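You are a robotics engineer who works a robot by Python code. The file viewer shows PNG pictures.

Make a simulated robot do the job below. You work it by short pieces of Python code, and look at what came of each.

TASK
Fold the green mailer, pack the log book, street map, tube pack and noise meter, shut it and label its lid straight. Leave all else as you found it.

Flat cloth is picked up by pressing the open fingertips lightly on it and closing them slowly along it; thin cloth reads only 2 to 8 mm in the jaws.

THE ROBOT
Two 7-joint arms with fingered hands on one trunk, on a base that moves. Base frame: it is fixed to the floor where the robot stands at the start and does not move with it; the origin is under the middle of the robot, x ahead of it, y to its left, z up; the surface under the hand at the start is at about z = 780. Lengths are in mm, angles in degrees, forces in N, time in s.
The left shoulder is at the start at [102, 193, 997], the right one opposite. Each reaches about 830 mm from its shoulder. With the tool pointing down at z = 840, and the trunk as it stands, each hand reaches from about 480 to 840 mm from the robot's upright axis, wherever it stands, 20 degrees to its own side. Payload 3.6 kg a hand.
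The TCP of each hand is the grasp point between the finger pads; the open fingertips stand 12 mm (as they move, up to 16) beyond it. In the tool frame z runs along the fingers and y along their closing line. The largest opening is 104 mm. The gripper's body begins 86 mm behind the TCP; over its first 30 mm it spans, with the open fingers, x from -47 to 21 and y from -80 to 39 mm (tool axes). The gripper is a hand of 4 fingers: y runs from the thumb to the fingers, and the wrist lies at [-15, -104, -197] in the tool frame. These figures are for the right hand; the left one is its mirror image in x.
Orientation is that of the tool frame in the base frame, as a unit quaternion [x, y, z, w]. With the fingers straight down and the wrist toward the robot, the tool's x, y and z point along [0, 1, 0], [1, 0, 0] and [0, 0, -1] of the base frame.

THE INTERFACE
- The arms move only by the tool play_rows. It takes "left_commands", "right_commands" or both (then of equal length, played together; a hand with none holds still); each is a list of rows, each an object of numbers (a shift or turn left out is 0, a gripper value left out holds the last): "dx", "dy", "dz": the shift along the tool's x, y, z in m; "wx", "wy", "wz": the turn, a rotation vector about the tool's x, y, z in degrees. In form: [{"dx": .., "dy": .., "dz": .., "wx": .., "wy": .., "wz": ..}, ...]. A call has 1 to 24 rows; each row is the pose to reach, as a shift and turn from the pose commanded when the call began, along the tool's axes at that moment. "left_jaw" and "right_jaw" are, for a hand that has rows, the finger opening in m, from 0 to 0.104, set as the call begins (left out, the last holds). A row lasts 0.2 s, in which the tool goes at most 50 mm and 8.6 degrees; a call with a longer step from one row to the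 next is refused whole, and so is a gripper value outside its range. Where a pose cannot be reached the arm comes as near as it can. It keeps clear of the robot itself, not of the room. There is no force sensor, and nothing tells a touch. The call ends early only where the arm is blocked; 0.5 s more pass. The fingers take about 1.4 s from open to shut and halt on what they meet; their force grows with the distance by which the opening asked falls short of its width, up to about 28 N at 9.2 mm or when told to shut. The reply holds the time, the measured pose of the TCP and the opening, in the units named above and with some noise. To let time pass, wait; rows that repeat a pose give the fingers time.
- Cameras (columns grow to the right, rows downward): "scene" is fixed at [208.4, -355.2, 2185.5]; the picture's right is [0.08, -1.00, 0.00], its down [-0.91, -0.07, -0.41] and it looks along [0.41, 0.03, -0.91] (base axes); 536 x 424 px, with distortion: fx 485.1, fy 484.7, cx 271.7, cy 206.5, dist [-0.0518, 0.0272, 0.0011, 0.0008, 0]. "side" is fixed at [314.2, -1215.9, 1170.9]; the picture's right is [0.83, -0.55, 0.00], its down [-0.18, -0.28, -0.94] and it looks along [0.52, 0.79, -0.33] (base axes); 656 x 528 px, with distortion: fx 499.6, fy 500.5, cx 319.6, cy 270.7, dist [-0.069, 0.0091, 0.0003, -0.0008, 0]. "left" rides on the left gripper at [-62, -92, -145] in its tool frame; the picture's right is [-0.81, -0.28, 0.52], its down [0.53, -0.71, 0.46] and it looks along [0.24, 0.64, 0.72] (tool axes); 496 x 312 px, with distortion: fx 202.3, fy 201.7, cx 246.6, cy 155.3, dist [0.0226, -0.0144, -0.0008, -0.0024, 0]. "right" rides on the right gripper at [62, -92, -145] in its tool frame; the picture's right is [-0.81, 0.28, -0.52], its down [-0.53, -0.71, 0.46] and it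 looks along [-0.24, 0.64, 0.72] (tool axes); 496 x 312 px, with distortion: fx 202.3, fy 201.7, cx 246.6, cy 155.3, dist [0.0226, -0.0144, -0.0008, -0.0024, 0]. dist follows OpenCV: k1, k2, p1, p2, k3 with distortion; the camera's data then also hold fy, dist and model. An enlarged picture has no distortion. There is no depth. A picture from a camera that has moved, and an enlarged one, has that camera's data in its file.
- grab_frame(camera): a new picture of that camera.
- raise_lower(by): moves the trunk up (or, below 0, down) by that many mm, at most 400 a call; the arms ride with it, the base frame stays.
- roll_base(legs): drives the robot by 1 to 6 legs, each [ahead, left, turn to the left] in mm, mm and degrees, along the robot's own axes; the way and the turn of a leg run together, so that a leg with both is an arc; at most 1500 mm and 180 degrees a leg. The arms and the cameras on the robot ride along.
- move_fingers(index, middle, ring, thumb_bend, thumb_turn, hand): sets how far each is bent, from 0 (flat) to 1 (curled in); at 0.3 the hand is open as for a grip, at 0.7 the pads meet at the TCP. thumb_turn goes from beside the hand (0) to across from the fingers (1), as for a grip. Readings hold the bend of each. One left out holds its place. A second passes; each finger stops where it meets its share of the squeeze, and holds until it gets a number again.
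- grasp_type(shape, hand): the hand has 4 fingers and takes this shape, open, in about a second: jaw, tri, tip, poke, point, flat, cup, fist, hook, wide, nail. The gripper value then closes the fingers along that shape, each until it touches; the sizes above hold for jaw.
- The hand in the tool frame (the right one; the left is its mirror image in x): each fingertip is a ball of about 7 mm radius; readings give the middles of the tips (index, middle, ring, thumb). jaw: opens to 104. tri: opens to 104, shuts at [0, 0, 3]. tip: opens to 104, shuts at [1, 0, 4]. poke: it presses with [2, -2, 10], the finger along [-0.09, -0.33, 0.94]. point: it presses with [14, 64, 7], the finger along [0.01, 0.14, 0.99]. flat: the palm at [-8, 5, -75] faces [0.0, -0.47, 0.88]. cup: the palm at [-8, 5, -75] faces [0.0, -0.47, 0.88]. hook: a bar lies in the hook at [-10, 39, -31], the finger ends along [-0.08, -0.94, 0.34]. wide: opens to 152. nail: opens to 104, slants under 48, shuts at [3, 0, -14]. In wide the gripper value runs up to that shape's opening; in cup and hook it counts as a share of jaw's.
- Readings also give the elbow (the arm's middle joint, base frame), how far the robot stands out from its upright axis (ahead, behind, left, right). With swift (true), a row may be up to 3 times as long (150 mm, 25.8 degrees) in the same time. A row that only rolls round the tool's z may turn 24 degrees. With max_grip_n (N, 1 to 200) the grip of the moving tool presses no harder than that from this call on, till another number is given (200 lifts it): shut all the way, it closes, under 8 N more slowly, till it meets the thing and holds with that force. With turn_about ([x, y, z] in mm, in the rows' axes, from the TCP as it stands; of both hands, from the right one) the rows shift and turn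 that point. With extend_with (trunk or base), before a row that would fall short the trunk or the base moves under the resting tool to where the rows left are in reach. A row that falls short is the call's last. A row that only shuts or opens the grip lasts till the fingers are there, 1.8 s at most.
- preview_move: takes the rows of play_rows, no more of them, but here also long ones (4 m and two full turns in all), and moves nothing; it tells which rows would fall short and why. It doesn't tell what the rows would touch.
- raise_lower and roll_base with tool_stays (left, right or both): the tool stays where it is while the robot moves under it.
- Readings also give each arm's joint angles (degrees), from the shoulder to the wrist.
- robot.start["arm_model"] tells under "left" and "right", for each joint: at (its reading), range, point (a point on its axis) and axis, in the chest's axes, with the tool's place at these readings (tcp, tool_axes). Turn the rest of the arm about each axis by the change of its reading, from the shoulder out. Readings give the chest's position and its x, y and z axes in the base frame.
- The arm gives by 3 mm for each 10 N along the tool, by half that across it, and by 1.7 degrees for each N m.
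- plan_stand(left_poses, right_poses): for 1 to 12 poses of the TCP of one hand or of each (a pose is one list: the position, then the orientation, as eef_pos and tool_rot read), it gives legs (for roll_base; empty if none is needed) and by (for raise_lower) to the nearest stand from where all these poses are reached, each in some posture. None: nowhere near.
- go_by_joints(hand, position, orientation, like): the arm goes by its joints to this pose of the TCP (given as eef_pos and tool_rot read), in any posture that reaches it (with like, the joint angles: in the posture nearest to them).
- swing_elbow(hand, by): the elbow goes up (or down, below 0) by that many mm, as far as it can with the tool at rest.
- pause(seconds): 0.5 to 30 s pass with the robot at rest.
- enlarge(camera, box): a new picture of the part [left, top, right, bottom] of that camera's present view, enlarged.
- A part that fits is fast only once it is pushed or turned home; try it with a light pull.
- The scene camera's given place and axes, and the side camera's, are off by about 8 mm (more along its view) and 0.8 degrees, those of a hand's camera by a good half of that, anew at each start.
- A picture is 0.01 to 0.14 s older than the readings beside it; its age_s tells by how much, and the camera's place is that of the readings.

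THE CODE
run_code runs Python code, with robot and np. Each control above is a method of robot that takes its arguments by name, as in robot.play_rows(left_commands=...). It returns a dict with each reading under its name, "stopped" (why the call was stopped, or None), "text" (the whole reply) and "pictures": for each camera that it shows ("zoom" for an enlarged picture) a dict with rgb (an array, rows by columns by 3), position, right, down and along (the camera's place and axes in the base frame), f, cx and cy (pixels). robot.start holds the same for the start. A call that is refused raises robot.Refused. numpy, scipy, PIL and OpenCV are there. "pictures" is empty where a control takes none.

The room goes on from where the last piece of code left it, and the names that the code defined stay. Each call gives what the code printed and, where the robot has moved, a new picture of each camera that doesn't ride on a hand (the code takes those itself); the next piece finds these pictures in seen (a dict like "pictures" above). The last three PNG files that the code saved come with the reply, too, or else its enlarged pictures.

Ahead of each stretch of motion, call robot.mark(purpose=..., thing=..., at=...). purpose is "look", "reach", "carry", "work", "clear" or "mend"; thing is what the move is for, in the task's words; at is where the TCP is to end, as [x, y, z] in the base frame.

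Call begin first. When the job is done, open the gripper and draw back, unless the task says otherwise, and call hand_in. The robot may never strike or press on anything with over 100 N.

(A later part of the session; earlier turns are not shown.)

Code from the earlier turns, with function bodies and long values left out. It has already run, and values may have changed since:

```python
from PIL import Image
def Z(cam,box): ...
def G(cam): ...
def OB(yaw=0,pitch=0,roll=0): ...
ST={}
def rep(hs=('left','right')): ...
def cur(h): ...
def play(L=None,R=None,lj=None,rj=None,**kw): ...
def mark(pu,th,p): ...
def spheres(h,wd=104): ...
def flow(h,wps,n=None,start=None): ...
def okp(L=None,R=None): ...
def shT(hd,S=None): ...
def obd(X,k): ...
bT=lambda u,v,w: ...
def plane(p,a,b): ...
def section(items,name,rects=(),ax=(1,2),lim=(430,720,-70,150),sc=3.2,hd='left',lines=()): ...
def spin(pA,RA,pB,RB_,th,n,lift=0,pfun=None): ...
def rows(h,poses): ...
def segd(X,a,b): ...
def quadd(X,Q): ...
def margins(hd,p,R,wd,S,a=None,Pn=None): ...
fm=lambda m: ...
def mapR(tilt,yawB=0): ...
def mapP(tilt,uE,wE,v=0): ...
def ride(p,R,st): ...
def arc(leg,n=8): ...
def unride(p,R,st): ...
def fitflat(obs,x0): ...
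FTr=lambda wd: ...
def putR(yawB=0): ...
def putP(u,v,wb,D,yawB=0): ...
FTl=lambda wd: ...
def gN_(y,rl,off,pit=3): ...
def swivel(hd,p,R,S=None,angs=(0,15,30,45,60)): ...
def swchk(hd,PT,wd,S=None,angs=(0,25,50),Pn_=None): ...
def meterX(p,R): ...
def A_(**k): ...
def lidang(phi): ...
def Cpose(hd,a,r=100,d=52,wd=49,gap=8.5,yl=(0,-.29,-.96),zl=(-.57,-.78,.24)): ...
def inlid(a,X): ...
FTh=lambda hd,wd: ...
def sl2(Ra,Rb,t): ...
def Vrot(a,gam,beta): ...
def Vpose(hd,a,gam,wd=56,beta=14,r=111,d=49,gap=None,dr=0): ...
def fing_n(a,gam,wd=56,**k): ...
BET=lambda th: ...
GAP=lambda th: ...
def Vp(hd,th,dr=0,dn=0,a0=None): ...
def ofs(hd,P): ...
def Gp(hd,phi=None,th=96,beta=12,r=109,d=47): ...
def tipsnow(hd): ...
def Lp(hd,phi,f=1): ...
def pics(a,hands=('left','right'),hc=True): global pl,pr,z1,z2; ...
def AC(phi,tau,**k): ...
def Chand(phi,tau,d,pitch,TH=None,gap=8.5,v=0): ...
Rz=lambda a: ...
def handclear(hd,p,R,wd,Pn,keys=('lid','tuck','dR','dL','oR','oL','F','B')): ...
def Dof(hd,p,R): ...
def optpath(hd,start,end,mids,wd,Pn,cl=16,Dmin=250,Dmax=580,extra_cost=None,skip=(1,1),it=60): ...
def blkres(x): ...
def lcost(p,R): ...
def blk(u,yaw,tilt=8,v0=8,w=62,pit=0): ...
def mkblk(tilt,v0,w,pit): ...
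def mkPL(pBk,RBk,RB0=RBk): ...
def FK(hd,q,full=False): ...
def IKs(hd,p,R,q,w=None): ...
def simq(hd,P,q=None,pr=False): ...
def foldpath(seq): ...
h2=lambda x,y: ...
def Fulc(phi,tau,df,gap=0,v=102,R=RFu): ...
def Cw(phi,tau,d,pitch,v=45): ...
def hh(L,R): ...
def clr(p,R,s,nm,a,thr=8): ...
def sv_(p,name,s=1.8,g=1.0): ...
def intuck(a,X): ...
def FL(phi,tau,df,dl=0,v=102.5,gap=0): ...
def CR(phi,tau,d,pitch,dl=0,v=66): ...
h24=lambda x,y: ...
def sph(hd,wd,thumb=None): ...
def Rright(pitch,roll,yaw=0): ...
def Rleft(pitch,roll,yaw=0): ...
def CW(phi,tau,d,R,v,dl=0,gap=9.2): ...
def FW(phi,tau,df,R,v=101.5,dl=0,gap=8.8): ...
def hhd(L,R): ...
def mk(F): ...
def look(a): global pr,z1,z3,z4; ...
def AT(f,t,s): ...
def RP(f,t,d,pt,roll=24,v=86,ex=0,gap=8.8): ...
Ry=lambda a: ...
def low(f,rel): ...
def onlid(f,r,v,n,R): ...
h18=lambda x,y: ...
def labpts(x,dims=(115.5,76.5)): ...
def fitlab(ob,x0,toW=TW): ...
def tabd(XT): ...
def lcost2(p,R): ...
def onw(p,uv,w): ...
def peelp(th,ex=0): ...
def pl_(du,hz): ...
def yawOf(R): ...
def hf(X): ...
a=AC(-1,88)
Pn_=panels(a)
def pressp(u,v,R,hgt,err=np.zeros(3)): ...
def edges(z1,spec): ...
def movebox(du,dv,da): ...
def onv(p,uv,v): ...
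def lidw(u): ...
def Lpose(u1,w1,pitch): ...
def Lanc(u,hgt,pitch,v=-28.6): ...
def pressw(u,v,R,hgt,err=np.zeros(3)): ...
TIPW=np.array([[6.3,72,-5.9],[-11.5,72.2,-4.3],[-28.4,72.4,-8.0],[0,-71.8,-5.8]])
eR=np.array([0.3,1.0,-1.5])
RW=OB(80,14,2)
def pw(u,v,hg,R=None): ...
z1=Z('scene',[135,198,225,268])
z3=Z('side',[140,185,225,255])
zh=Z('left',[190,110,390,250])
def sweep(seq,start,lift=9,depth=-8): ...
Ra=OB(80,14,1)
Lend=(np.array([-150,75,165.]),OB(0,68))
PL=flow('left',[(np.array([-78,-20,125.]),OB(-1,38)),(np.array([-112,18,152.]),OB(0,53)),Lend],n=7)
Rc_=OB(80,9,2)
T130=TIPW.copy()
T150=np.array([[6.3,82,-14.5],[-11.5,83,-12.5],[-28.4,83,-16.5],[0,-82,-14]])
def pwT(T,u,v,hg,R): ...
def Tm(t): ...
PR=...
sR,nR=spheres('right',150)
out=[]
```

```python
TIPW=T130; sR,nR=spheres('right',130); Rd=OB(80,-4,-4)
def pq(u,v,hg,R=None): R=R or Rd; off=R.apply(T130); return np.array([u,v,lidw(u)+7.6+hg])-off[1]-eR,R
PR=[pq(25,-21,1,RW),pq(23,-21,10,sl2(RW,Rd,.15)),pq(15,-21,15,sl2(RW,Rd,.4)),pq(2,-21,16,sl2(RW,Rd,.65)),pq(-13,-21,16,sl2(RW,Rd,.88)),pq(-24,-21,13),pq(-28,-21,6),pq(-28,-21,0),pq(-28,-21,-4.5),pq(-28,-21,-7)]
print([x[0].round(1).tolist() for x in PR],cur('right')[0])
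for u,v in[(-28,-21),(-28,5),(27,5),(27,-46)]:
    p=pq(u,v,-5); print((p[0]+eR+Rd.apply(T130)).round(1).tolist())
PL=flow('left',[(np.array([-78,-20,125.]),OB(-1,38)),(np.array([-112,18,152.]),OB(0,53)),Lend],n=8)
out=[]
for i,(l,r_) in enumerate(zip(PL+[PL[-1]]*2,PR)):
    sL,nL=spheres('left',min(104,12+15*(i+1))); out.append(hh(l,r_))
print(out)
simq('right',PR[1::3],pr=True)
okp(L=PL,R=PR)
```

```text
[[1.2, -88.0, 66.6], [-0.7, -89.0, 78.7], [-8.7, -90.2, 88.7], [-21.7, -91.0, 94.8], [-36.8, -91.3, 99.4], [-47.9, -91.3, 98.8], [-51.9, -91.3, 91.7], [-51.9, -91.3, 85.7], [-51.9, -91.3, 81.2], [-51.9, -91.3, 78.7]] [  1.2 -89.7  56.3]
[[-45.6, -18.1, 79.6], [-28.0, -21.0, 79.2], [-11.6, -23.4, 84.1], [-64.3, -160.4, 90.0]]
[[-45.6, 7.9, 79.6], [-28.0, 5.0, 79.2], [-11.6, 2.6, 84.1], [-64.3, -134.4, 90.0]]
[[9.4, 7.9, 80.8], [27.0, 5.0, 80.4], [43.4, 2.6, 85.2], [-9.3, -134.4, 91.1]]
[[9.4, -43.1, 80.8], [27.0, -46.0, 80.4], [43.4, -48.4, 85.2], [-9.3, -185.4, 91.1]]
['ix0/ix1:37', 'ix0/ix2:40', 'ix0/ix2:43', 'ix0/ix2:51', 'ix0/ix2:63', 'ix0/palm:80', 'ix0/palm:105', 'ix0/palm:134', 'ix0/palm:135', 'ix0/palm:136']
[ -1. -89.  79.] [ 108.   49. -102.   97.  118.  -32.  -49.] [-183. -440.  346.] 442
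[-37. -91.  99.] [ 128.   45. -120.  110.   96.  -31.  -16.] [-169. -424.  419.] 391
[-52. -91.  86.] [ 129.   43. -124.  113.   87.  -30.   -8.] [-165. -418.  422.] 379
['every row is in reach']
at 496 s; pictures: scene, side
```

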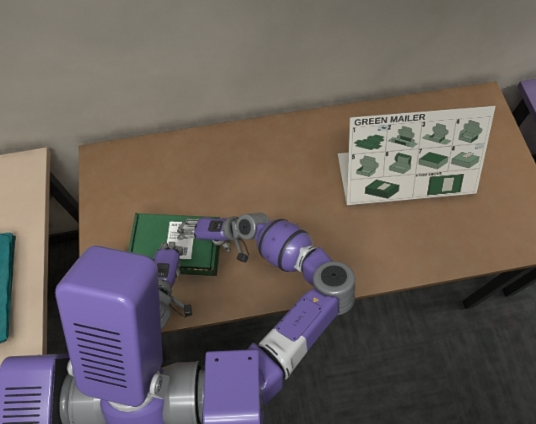

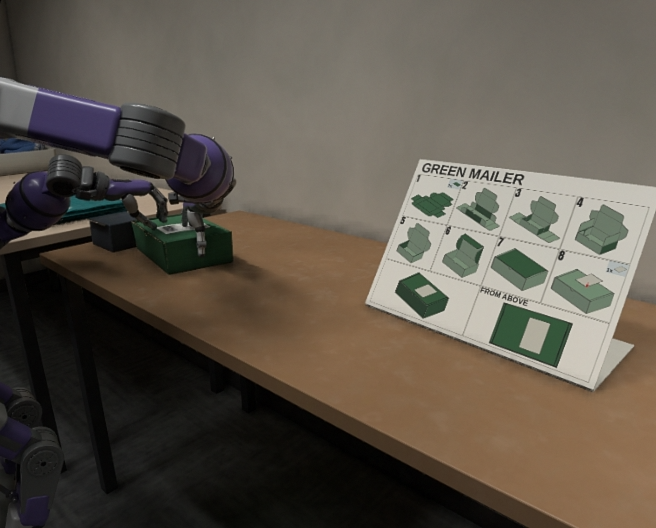

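```python
mark('work','label',PR[-1][0]); r=play(L=PL,R=PR,lj=104); rep(); print(ST['right_fingertips'])
z1=Z('scene',[135,198,225,268]); sv_(z1,'o1.png',2.4,0.8)
z3=Z('side',[140,185,225,255]); sv_(z3,'o2.png',2,0.7)
```

```text
left tcp [-149.9   74.   164.5] err [ 0.1 -1.  -0.5] rot err [-0.3  0.2 -0.2] w 97.4 jaw q [ 12.  45. -51. 139.  86.  58. -84.] el [-528.  333.  154.]
   tips [[-125.3, 69.1, 216.0], [-123.7, 85.8, 217.2], [-127.3, 102.2, 220.0], [-172.1, 74.9, 108.5]]
right tcp [-52.1 -90.3  80.8] err [-0.2  1.   2.1] rot err [ 1.  -0.5  0.1] w 129.9 wide q [ 127.   44. -122.  114.   86.  -30.   -8.] el [-166. -425.  411.]
   tips [[-46.4, -18.9, 81.5], [-28.9, -22.1, 82.3], [-12.2, -23.3, 87.2], [-64.8, -161.7, 89.8]]
t 498.9 base [180.5, -91.5, 7.3] chest [-460.2  -58.1  399. ]
[[6.3, 71.2, -4.8], [-11.5, 71.0, -4.3], [-28.5, 72.4, -8.0], [-0.1, -72.9, -5.3]]
at 500 s; pictures: scene, side, o1.png, o2.png
```

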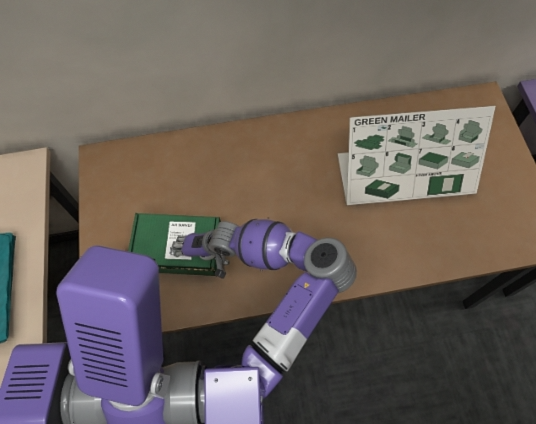

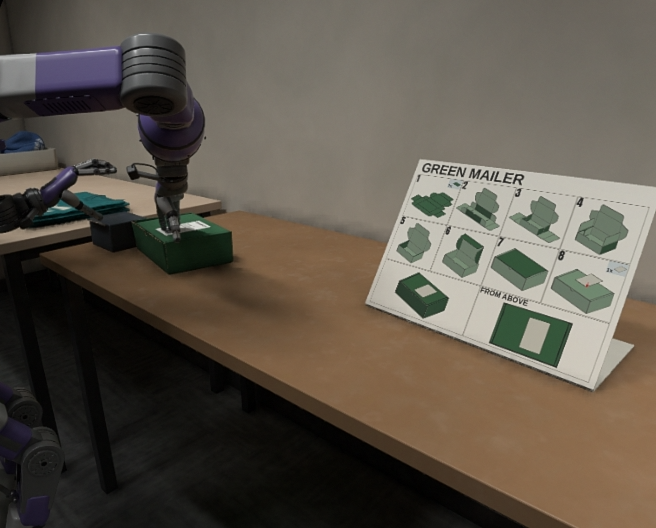

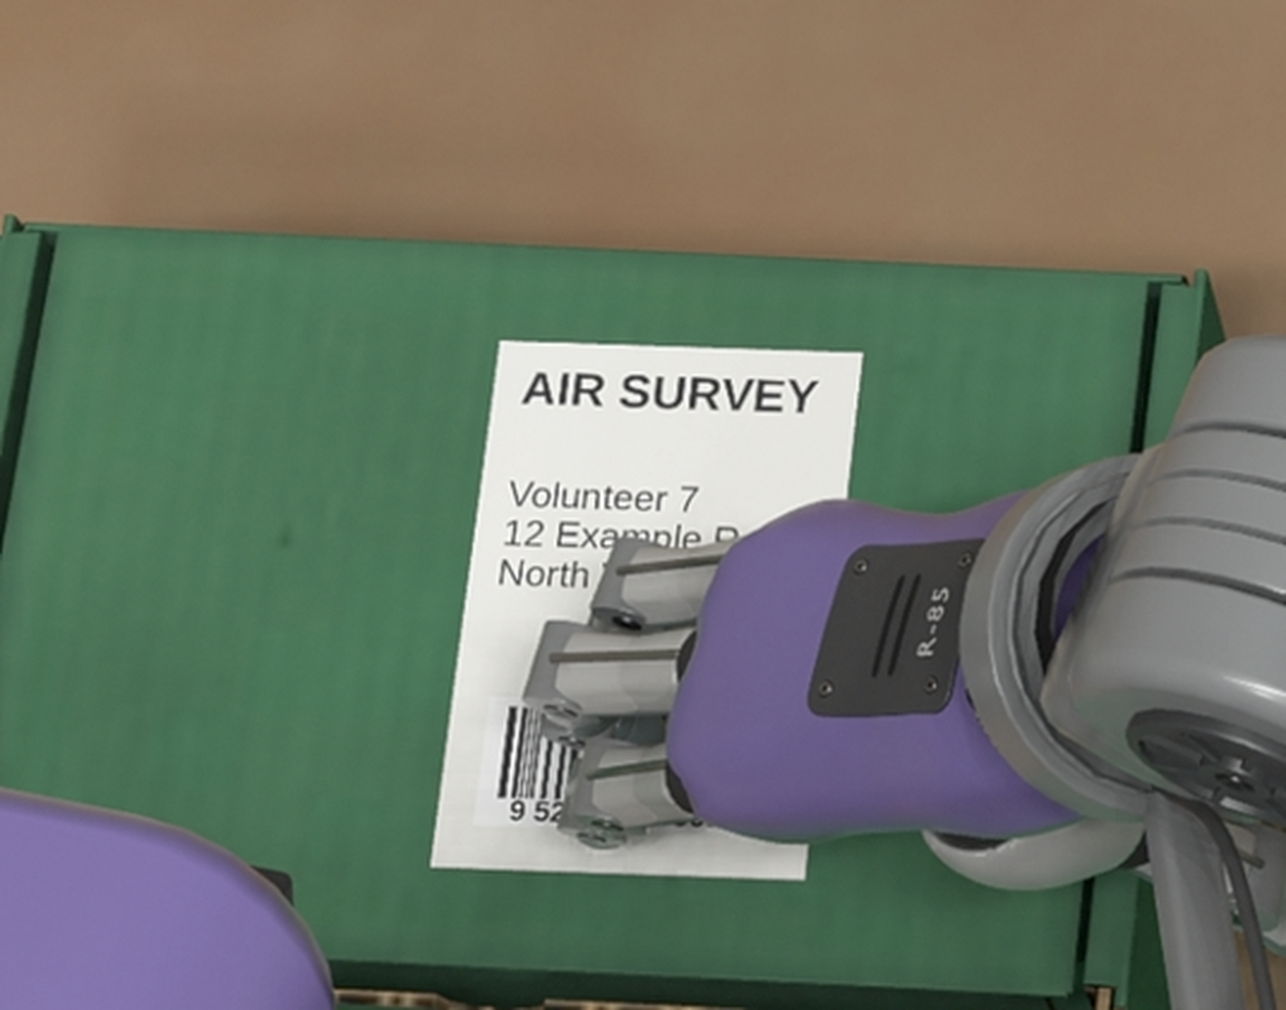

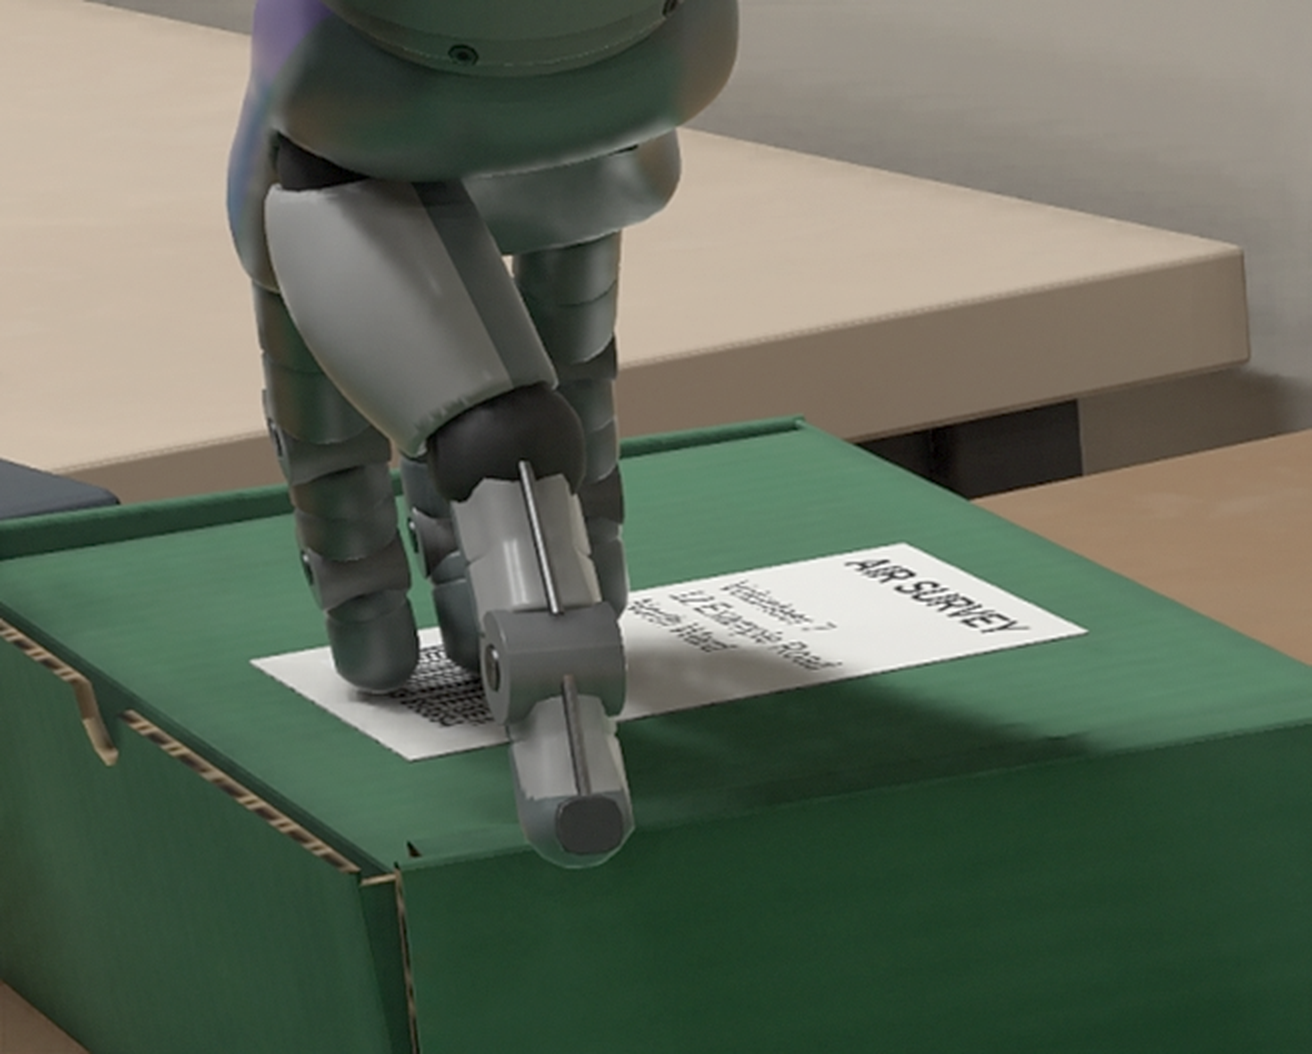

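```python
def dabs(seq,u0,v0):
    P=[]
    for u,v,dp in seq:
        P+=[pq(u0,v0,3),pq(u0*.8+u*.2,v0*.8+v*.2,10)]
        if np.hypot(u-u0,v-v0)>35: P+=[pq(u0*.45+u*.55,v0*.45+v*.55,12)]
        P+=[pq(u0*.08+u*.92,v0*.08+v*.92,9),pq(u,v,1.5),pq(u,v,-5),pq(u,v,dp),pq(u,v,dp-0.6)]
        u0,v0=u,v
    return P
P1=dabs([(-28,3.5,-7.3),(27,3.5,-7)],-28,-21); P2=dabs([(27,-47,-7),(-28,-47,-7.3)],27,3.5)
print(len(P1),len(P2))
if okp(R=P1):
    mark('work','label',P1[-1][0]); r=play(R=P1); rep(('right',)); print(ST['right_fingertips'])
    z1=Z('scene',[135,198,225,268]); sv_(z1,'o1.png',2.4,0.8)
    z3=Z('side',[140,185,240,265]); sv_(z3,'o2.png',2,0.7)
```

```text
15 16
['every row is in reach']
right tcp [  2.9 -66.3  82.2] err [-0.2  0.6  3. ] rot err [ 1.  -0.5  0.3] w 130.0 wide q [ 122.   37. -116.   99.   99.  -33.  -21.] el [-145. -388.  399.]
   tips [[8.5, 5.1, 82.9], [24.5, 3.4, 84.5], [42.7, 0.8, 88.6], [-9.7, -137.7, 91.2]]
t 505.7 base [180.5, -91.5, 7.3] chest [-462.3  -58.7  400.6]
[[6.3, 71.2, -4.8], [-9.9, 72.1, -5.2], [-28.5, 72.4, -8.0], [-0.1, -72.9, -5.3]]
at 507 s; pictures: scene, side, o1.png, o2.png
```

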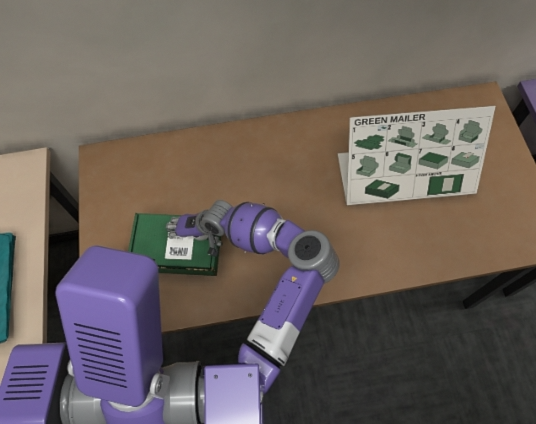

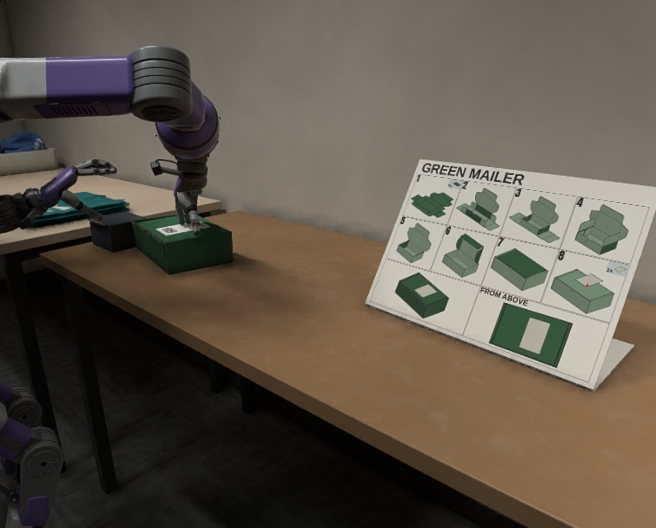

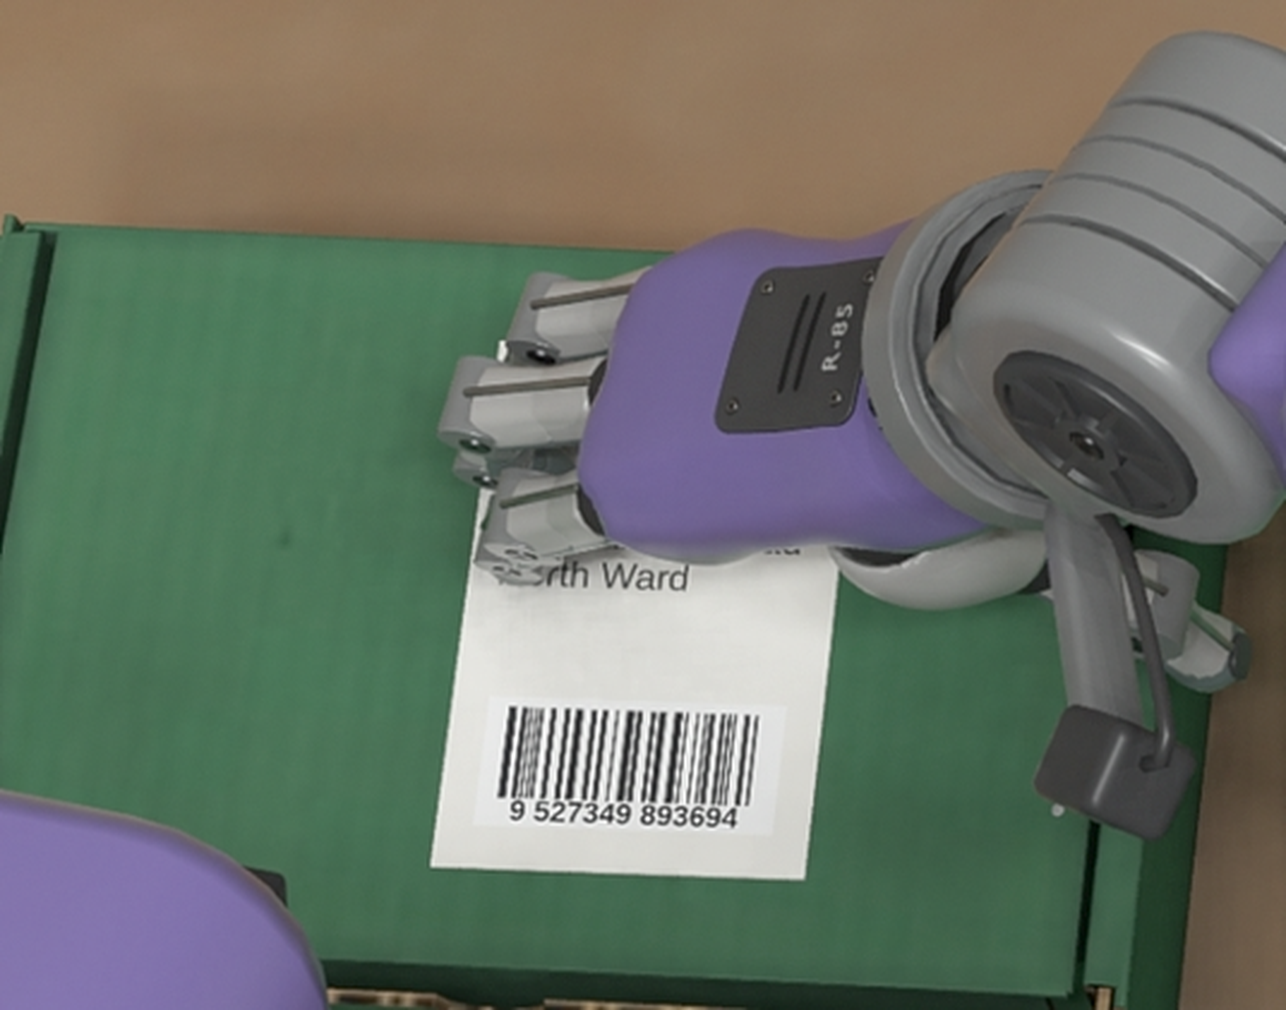

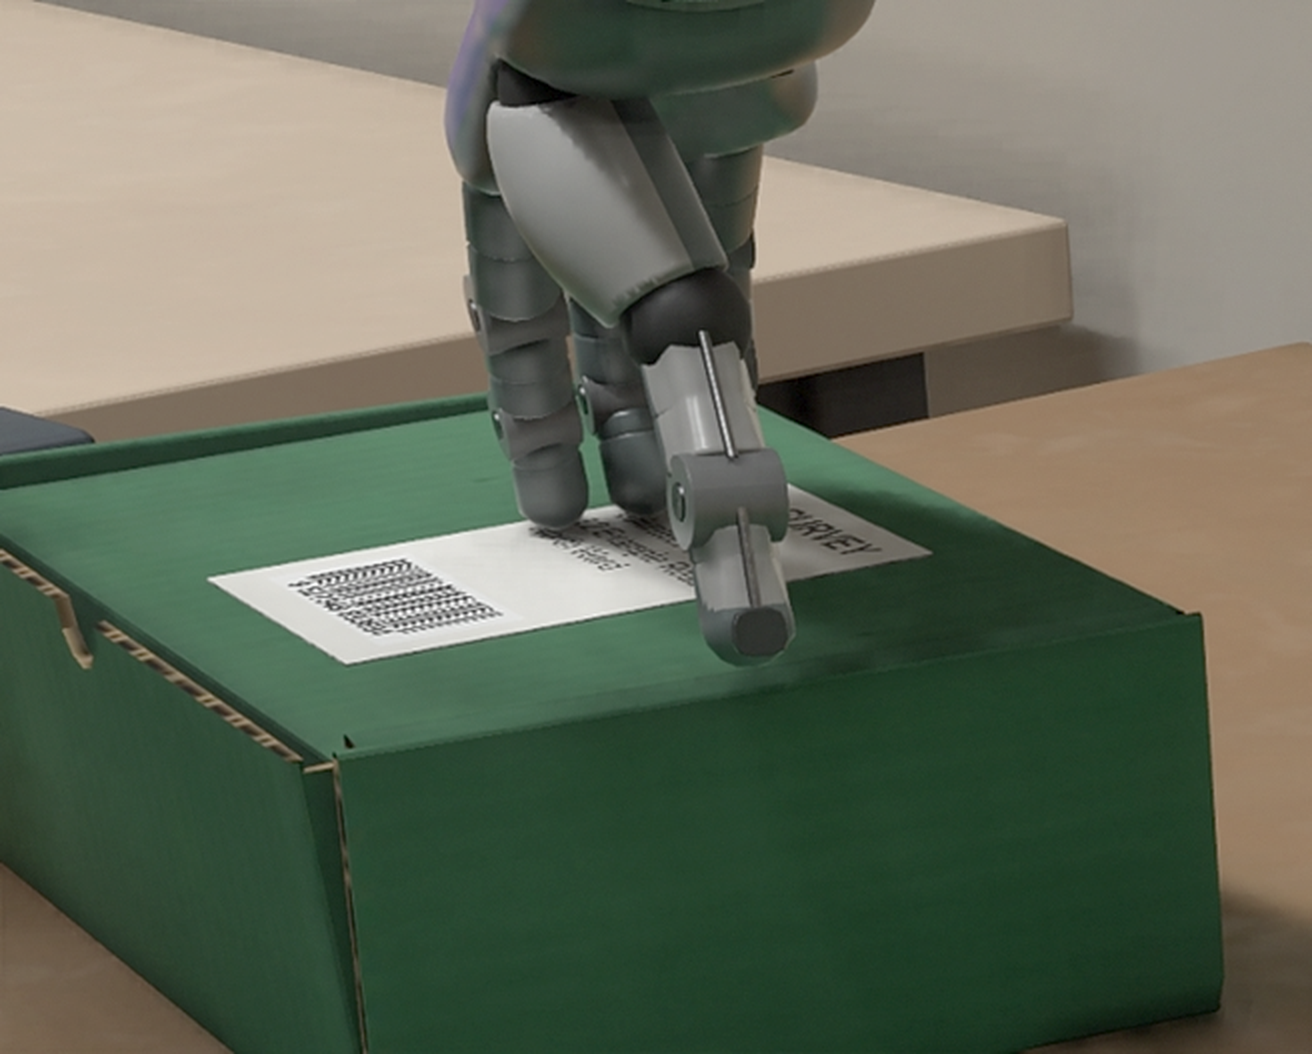

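```python
if okp(R=P2):
    mark('work','label',P2[-1][0]); r=play(R=P2); rep(('right',)); print(ST['right_fingertips'])
    z1=Z('scene',[135,198,225,268]); sv_(z1,'o1.png',2.4,0.8)
    z3=Z('side',[140,185,240,265]); sv_(z3,'o2.png',2,0.7)
    zr=Z('right',[100,40,330,200]); sv_(zr,'o3.png',2.4,0.8)
```

```text
['every row is in reach']
right tcp [ -51.4 -116.3   79.9] err [0.4 1.  2.1] rot err [ 1.2 -0.7  0.2] w 130.1 wide q [ 125.   49. -121.  114.   88.  -30.  -14.] el [-181. -444.  406.]
   tips [[-45.8, -44.9, 80.9], [-28.3, -46.7, 81.9], [-11.6, -49.4, 86.7], [-64.2, -187.8, 88.6]]
t 512.7 base [180.5, -91.5, 7.3] chest [-462.6  -59.2  403.3]
[[6.3, 71.2, -4.8], [-11.2, 72.4, -4.5], [-28.5, 72.4, -8.0], [-0.1, -72.9, -5.3]]
at 515 s; pictures: scene, side, o1.png, o2.png, o3.png
```

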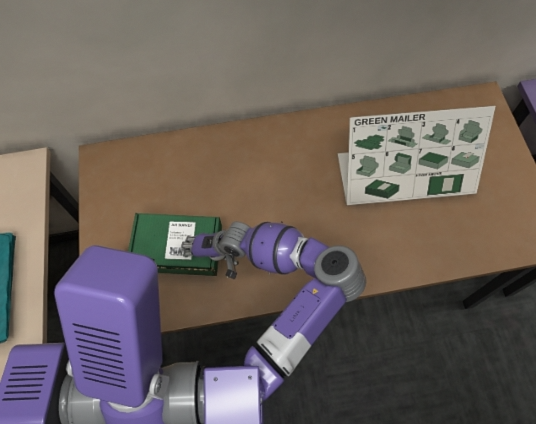

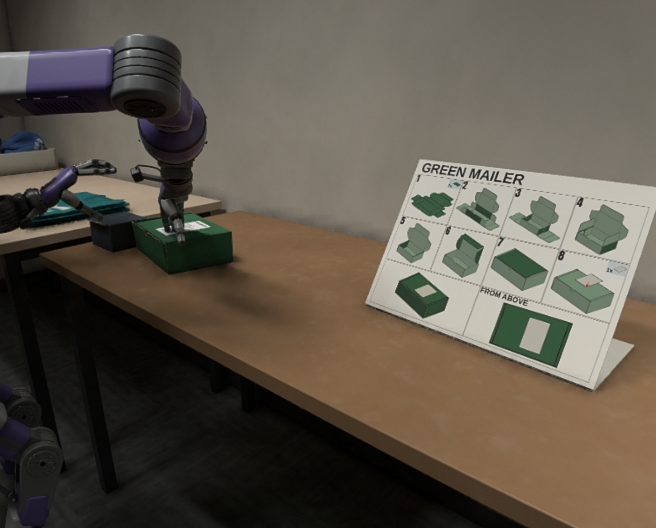

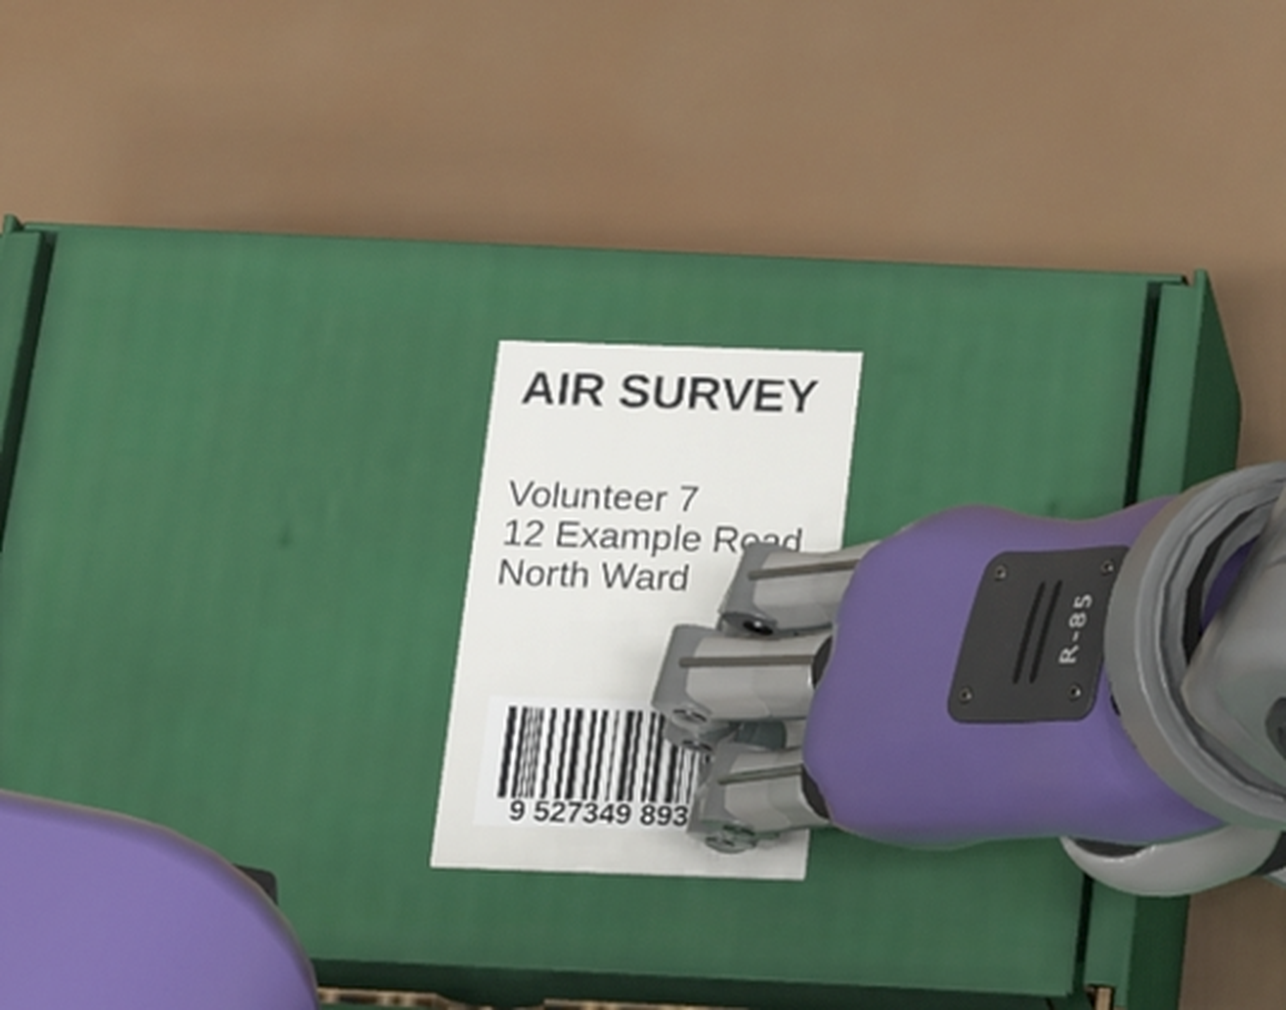

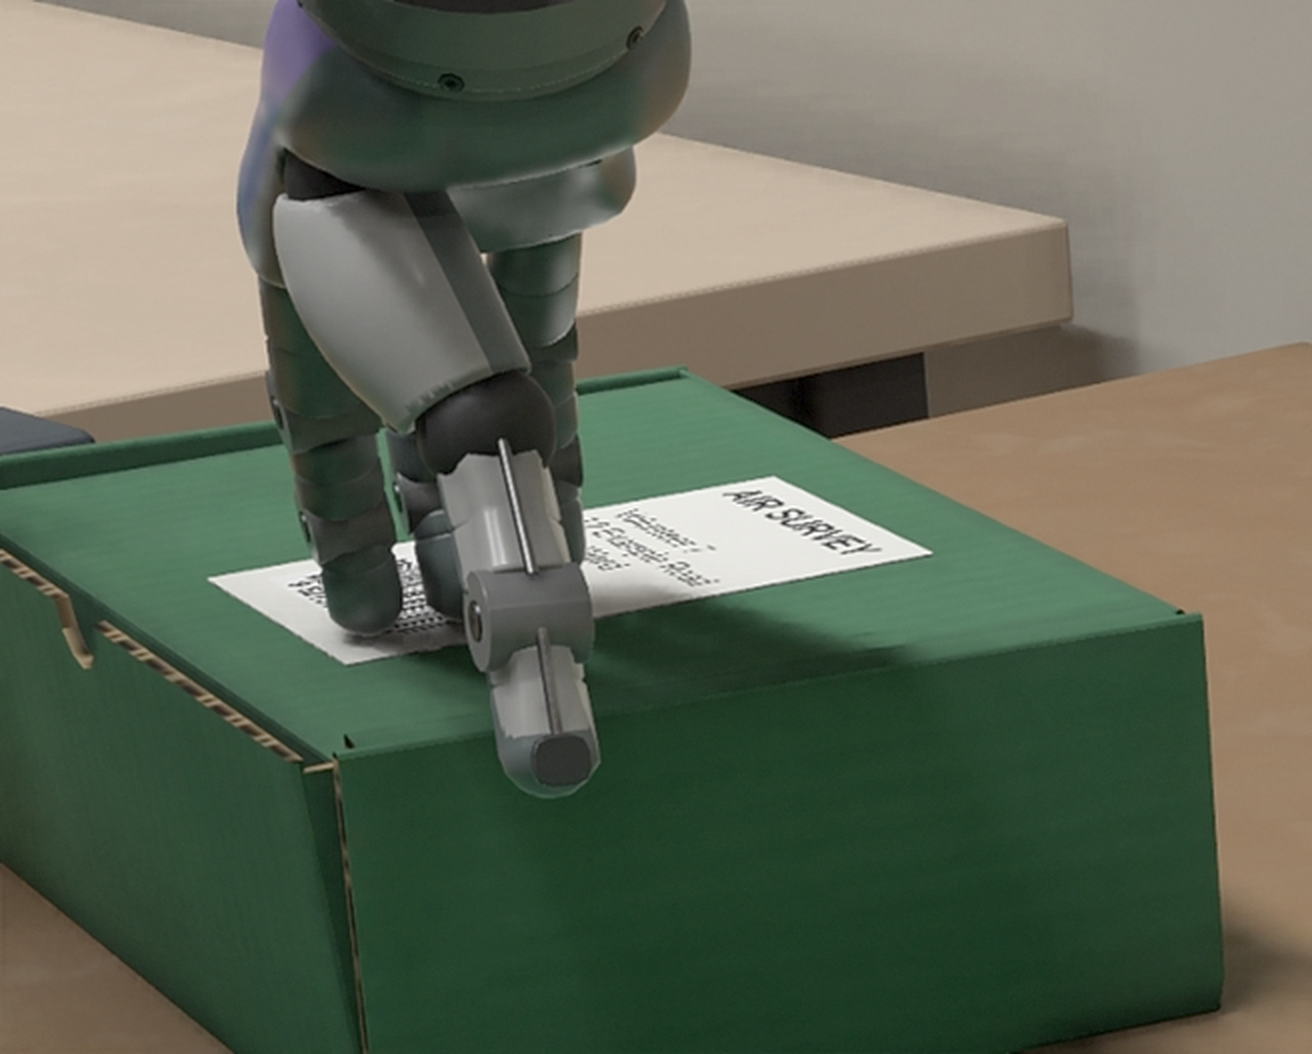

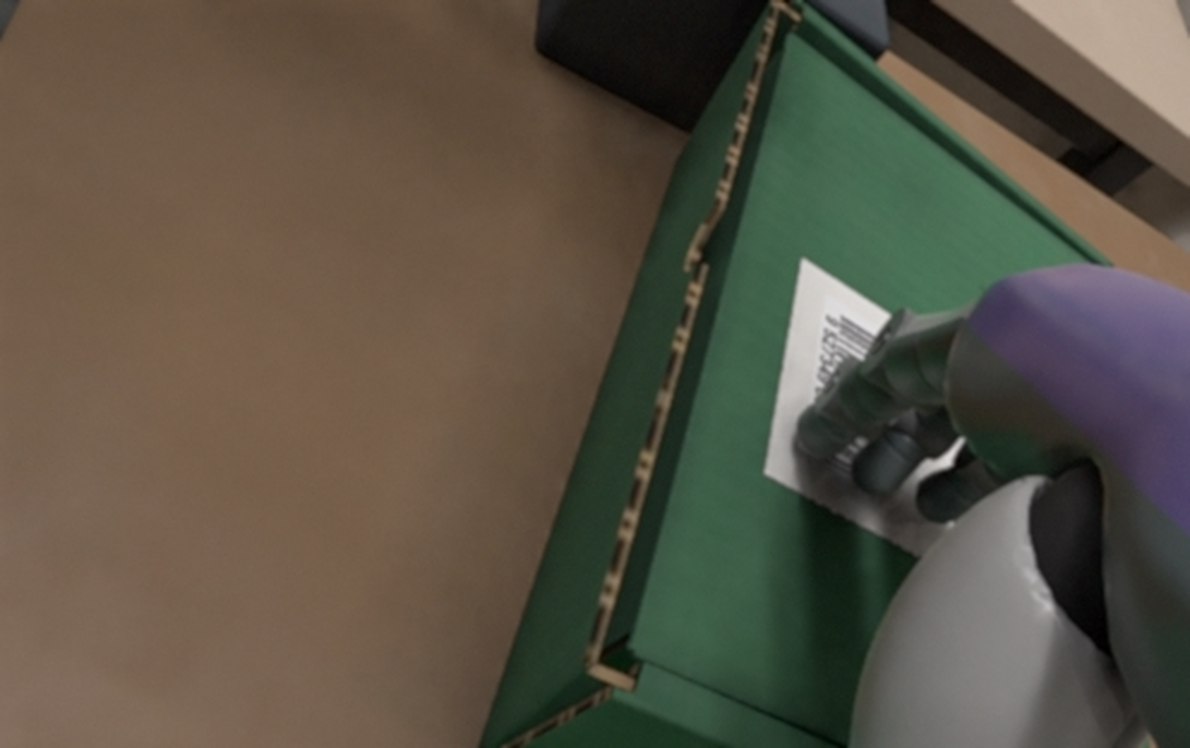

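```python
p0,R0_=cur('right')
Rend=(np.array([-40,-235,190.]),OB(74,4,0))
PR=[(p0+[0,0,13],R0_)]+flow('right',[(p0+[3,-30,62],sl2(R0_,Rend[1],.4)),Rend],n=5,start=(p0+[0,0,13],R0_))
print([x[0].round().tolist() for x in PR]); simq('right',PR,pr=True)
if okp(R=PR):
    mark('clear','green mailer',PR[-1][0]); r=play(R=PR); rep()
    z1=Z('scene',[120,198,235,288]); sv_(z1,'o1.png',2.4,0.8)
    z3=Z('side',[80,185,245,295]); sv_(z3,'o2.png',2,0.7)
    zh=Z('left',[220,90,496,300]); sv_(zh,'o3.png',2.4,0.7)
```

```text
[[-52.0, -117.0, 91.0], [-50.0, -132.0, 120.0], [-48.0, -151.0, 144.0], [-46.0, -175.0, 163.0], [-43.0, -203.0, 179.0], [-40.0, -235.0, 190.0]]
[ -52. -117.   91.] [ 126.   48. -120.  114.   90.  -33.  -14.] [-182. -444.  414.] 374
[ -50. -132.  120.] [ 129.   53. -119.  116.   96.  -35.  -18.] [-200. -464.  423.] 367
[ -48. -151.  144.] [ 131.   58. -117.  116.  102.  -38.  -24.] [-220. -482.  425.] 364
[ -46. -175.  163.] [ 133.   63. -115.  116.  108.  -41.  -29.] [-241. -500.  425.] 365
[ -43. -203.  179.] [ 134.   68. -114.  115.  113.  -45.  -35.] [-263. -515.  421.] 370
[ -40. -235.  190.] [ 134.   73. -112.  112.  118.  -49.  -42.] [-285. -528.  416.] 380
['every row is in reach']
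left tcp [-150.    75.6  165.9] err [0.  0.6 0.9] rot err [-0.3  0.2 -0.2] w 97.4 jaw q [ 12.  45. -52. 138.  86.  59. -83.] el [-529.  332.  159.]
   tips [[-125.4, 70.7, 217.4], [-123.7, 87.4, 218.6], [-127.4, 103.8, 221.4], [-172.1, 76.5, 109.9]]
right tcp [ -40.9 -237.   188.9] err [-0.9 -2.  -1.1] rot err [0.1 0.1 0.2] w 129.6 wide q [ 133.   74. -111.  112.  118.  -49.  -42.] el [-285. -529.  414.]
   tips [[-27.8, -167.2, 198.7], [-10.6, -170.6, 198.7], [6.0, -175.7, 201.9], [-60.7, -307.3, 189.1]]
t 519.0 base [180.5, -91.5, 7.3] chest [-461.6  -58.6  403.7]
at 521 s; pictures: scene, side, o1.png, o2.png, o3.png
```

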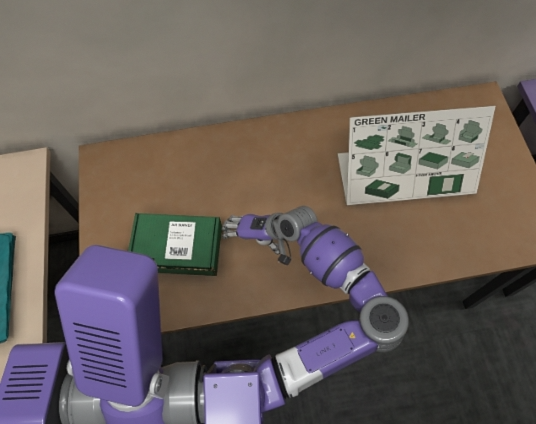

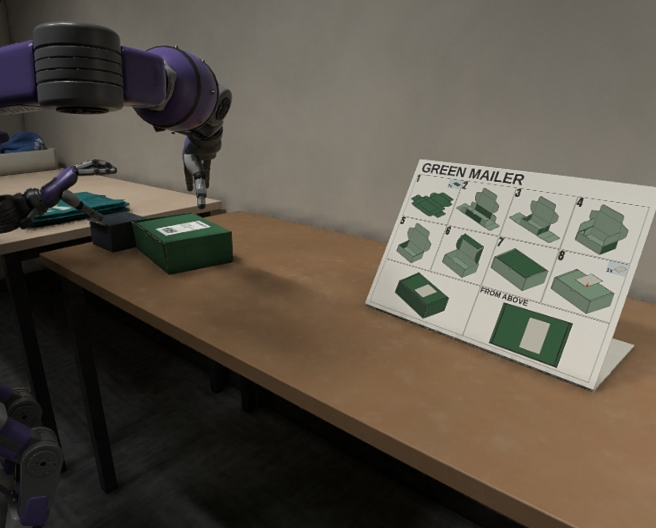

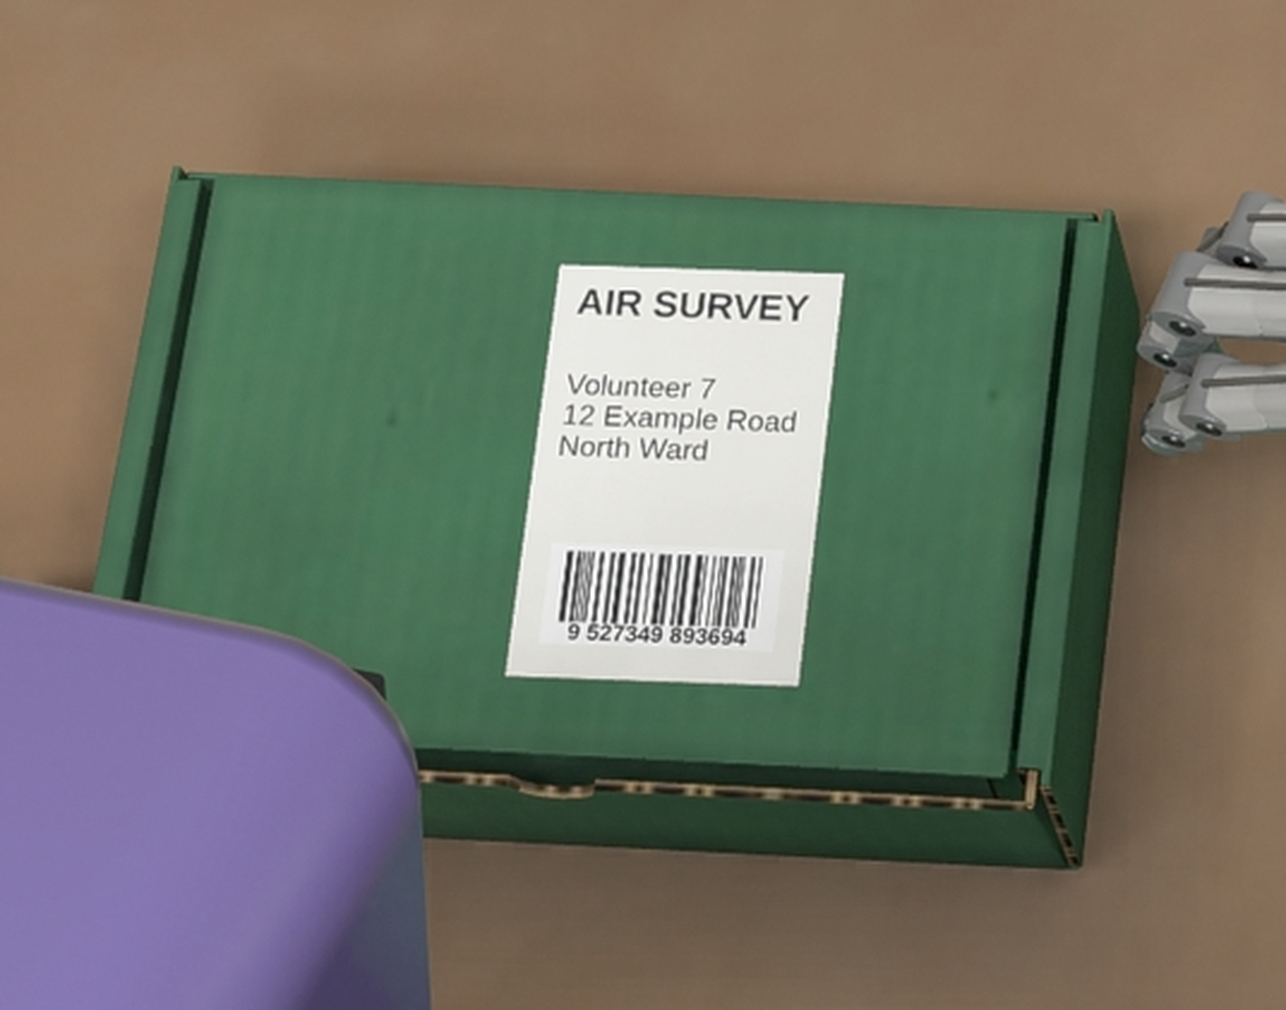

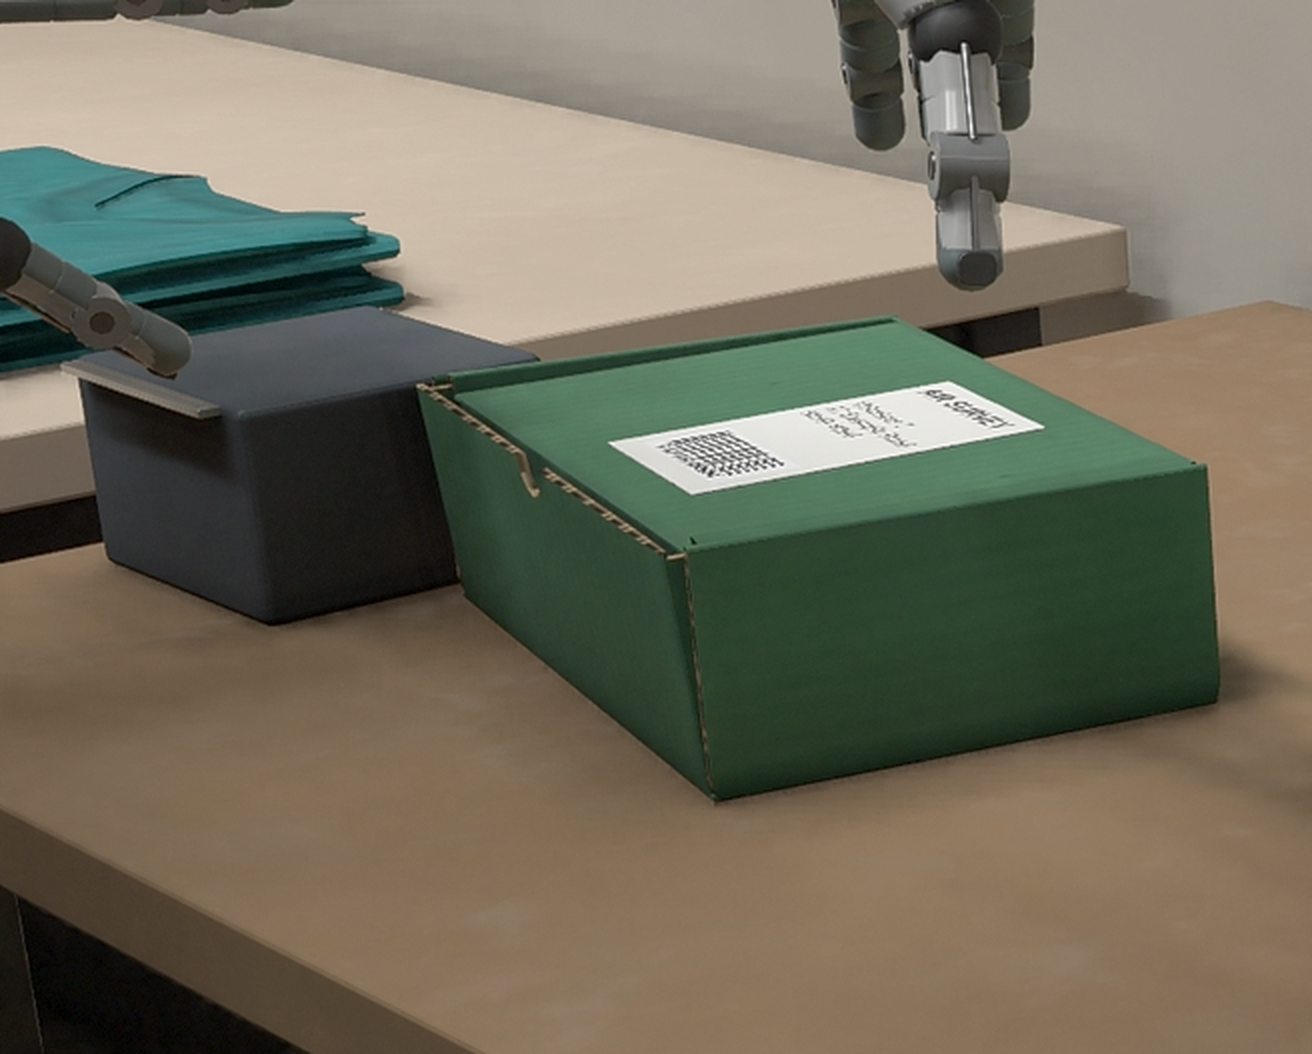

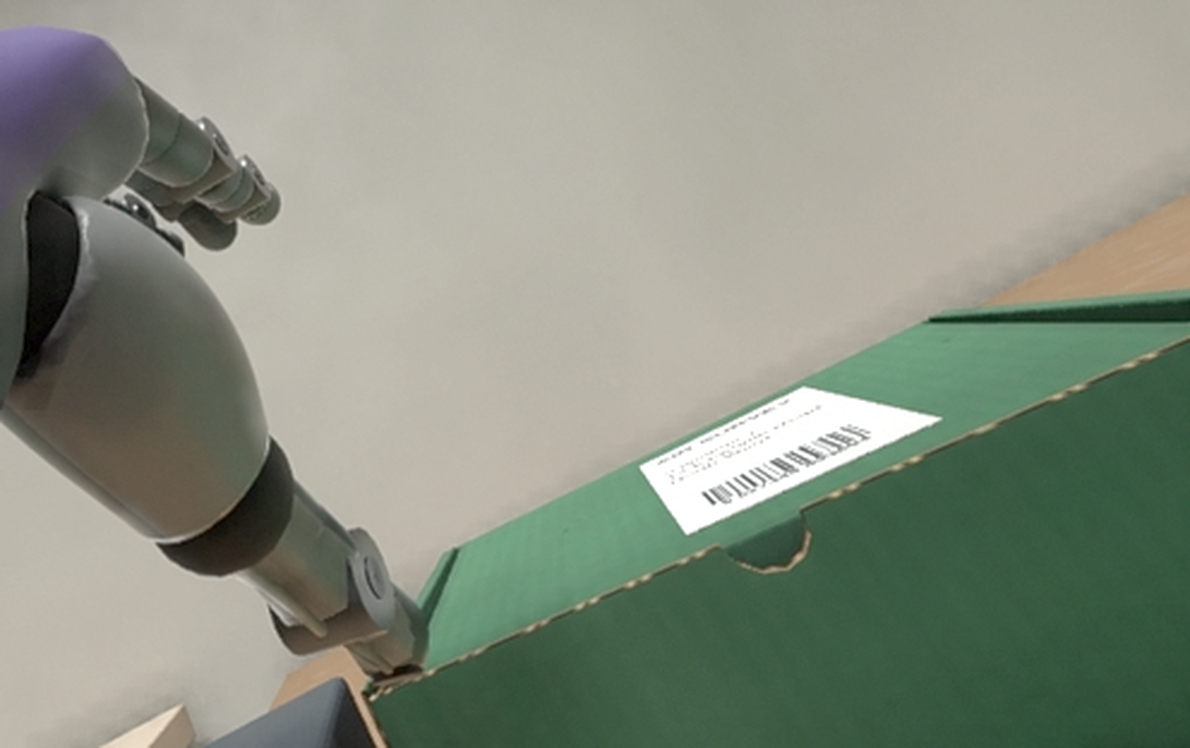

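```python
C=onw(z1,[h24(*q) for q in[(560,264),(845,273),(798,686),(505,676)]],77.5); print(C.round(1),C.mean(0).round(1))
edges(z1,[('label far',[(560,264),(845,273)],78),('label left',[(560,264),(505,676)],77.5),('label right',[(845,273),(798,686)],77.5),('lid back',[(215,175),(1090,213)],79)])
s0=robot.start['pictures']; g1=G('scene'); g2=G('side')
Image.fromarray(np.hstack([s0['scene']['rgb'],g1['rgb']])).resize((1608,636),Image.LANCZOS).save('o1.png')
Image.fromarray(np.hstack([s0['side']['rgb'],g2['rgb']])).resize((1640,660),Image.LANCZOS).save('o2.png')
```

```text
[[ 58.9  19.   77.5]
 [ 59.8 -57.4  77.5]
 [-55.8 -59.   77.5]
 [-56.7  17.   77.5]] [  1.6 -20.1  77.5]
label far [[58.7, 18.9, 78.0], [59.6, -57.5, 78.0]] 0.72
label left [[58.9, 19.0, 77.5], [-56.7, 17.0, 77.5]] 0.99
label right [[59.8, -57.4, 77.5], [-55.8, -59.0, 77.5]] 0.75
lid back [[79.8, 115.2, 79.0], [79.6, -121.3, 79.0]] -0.04
at 524 s; pictures: o1.png, o2.png
```

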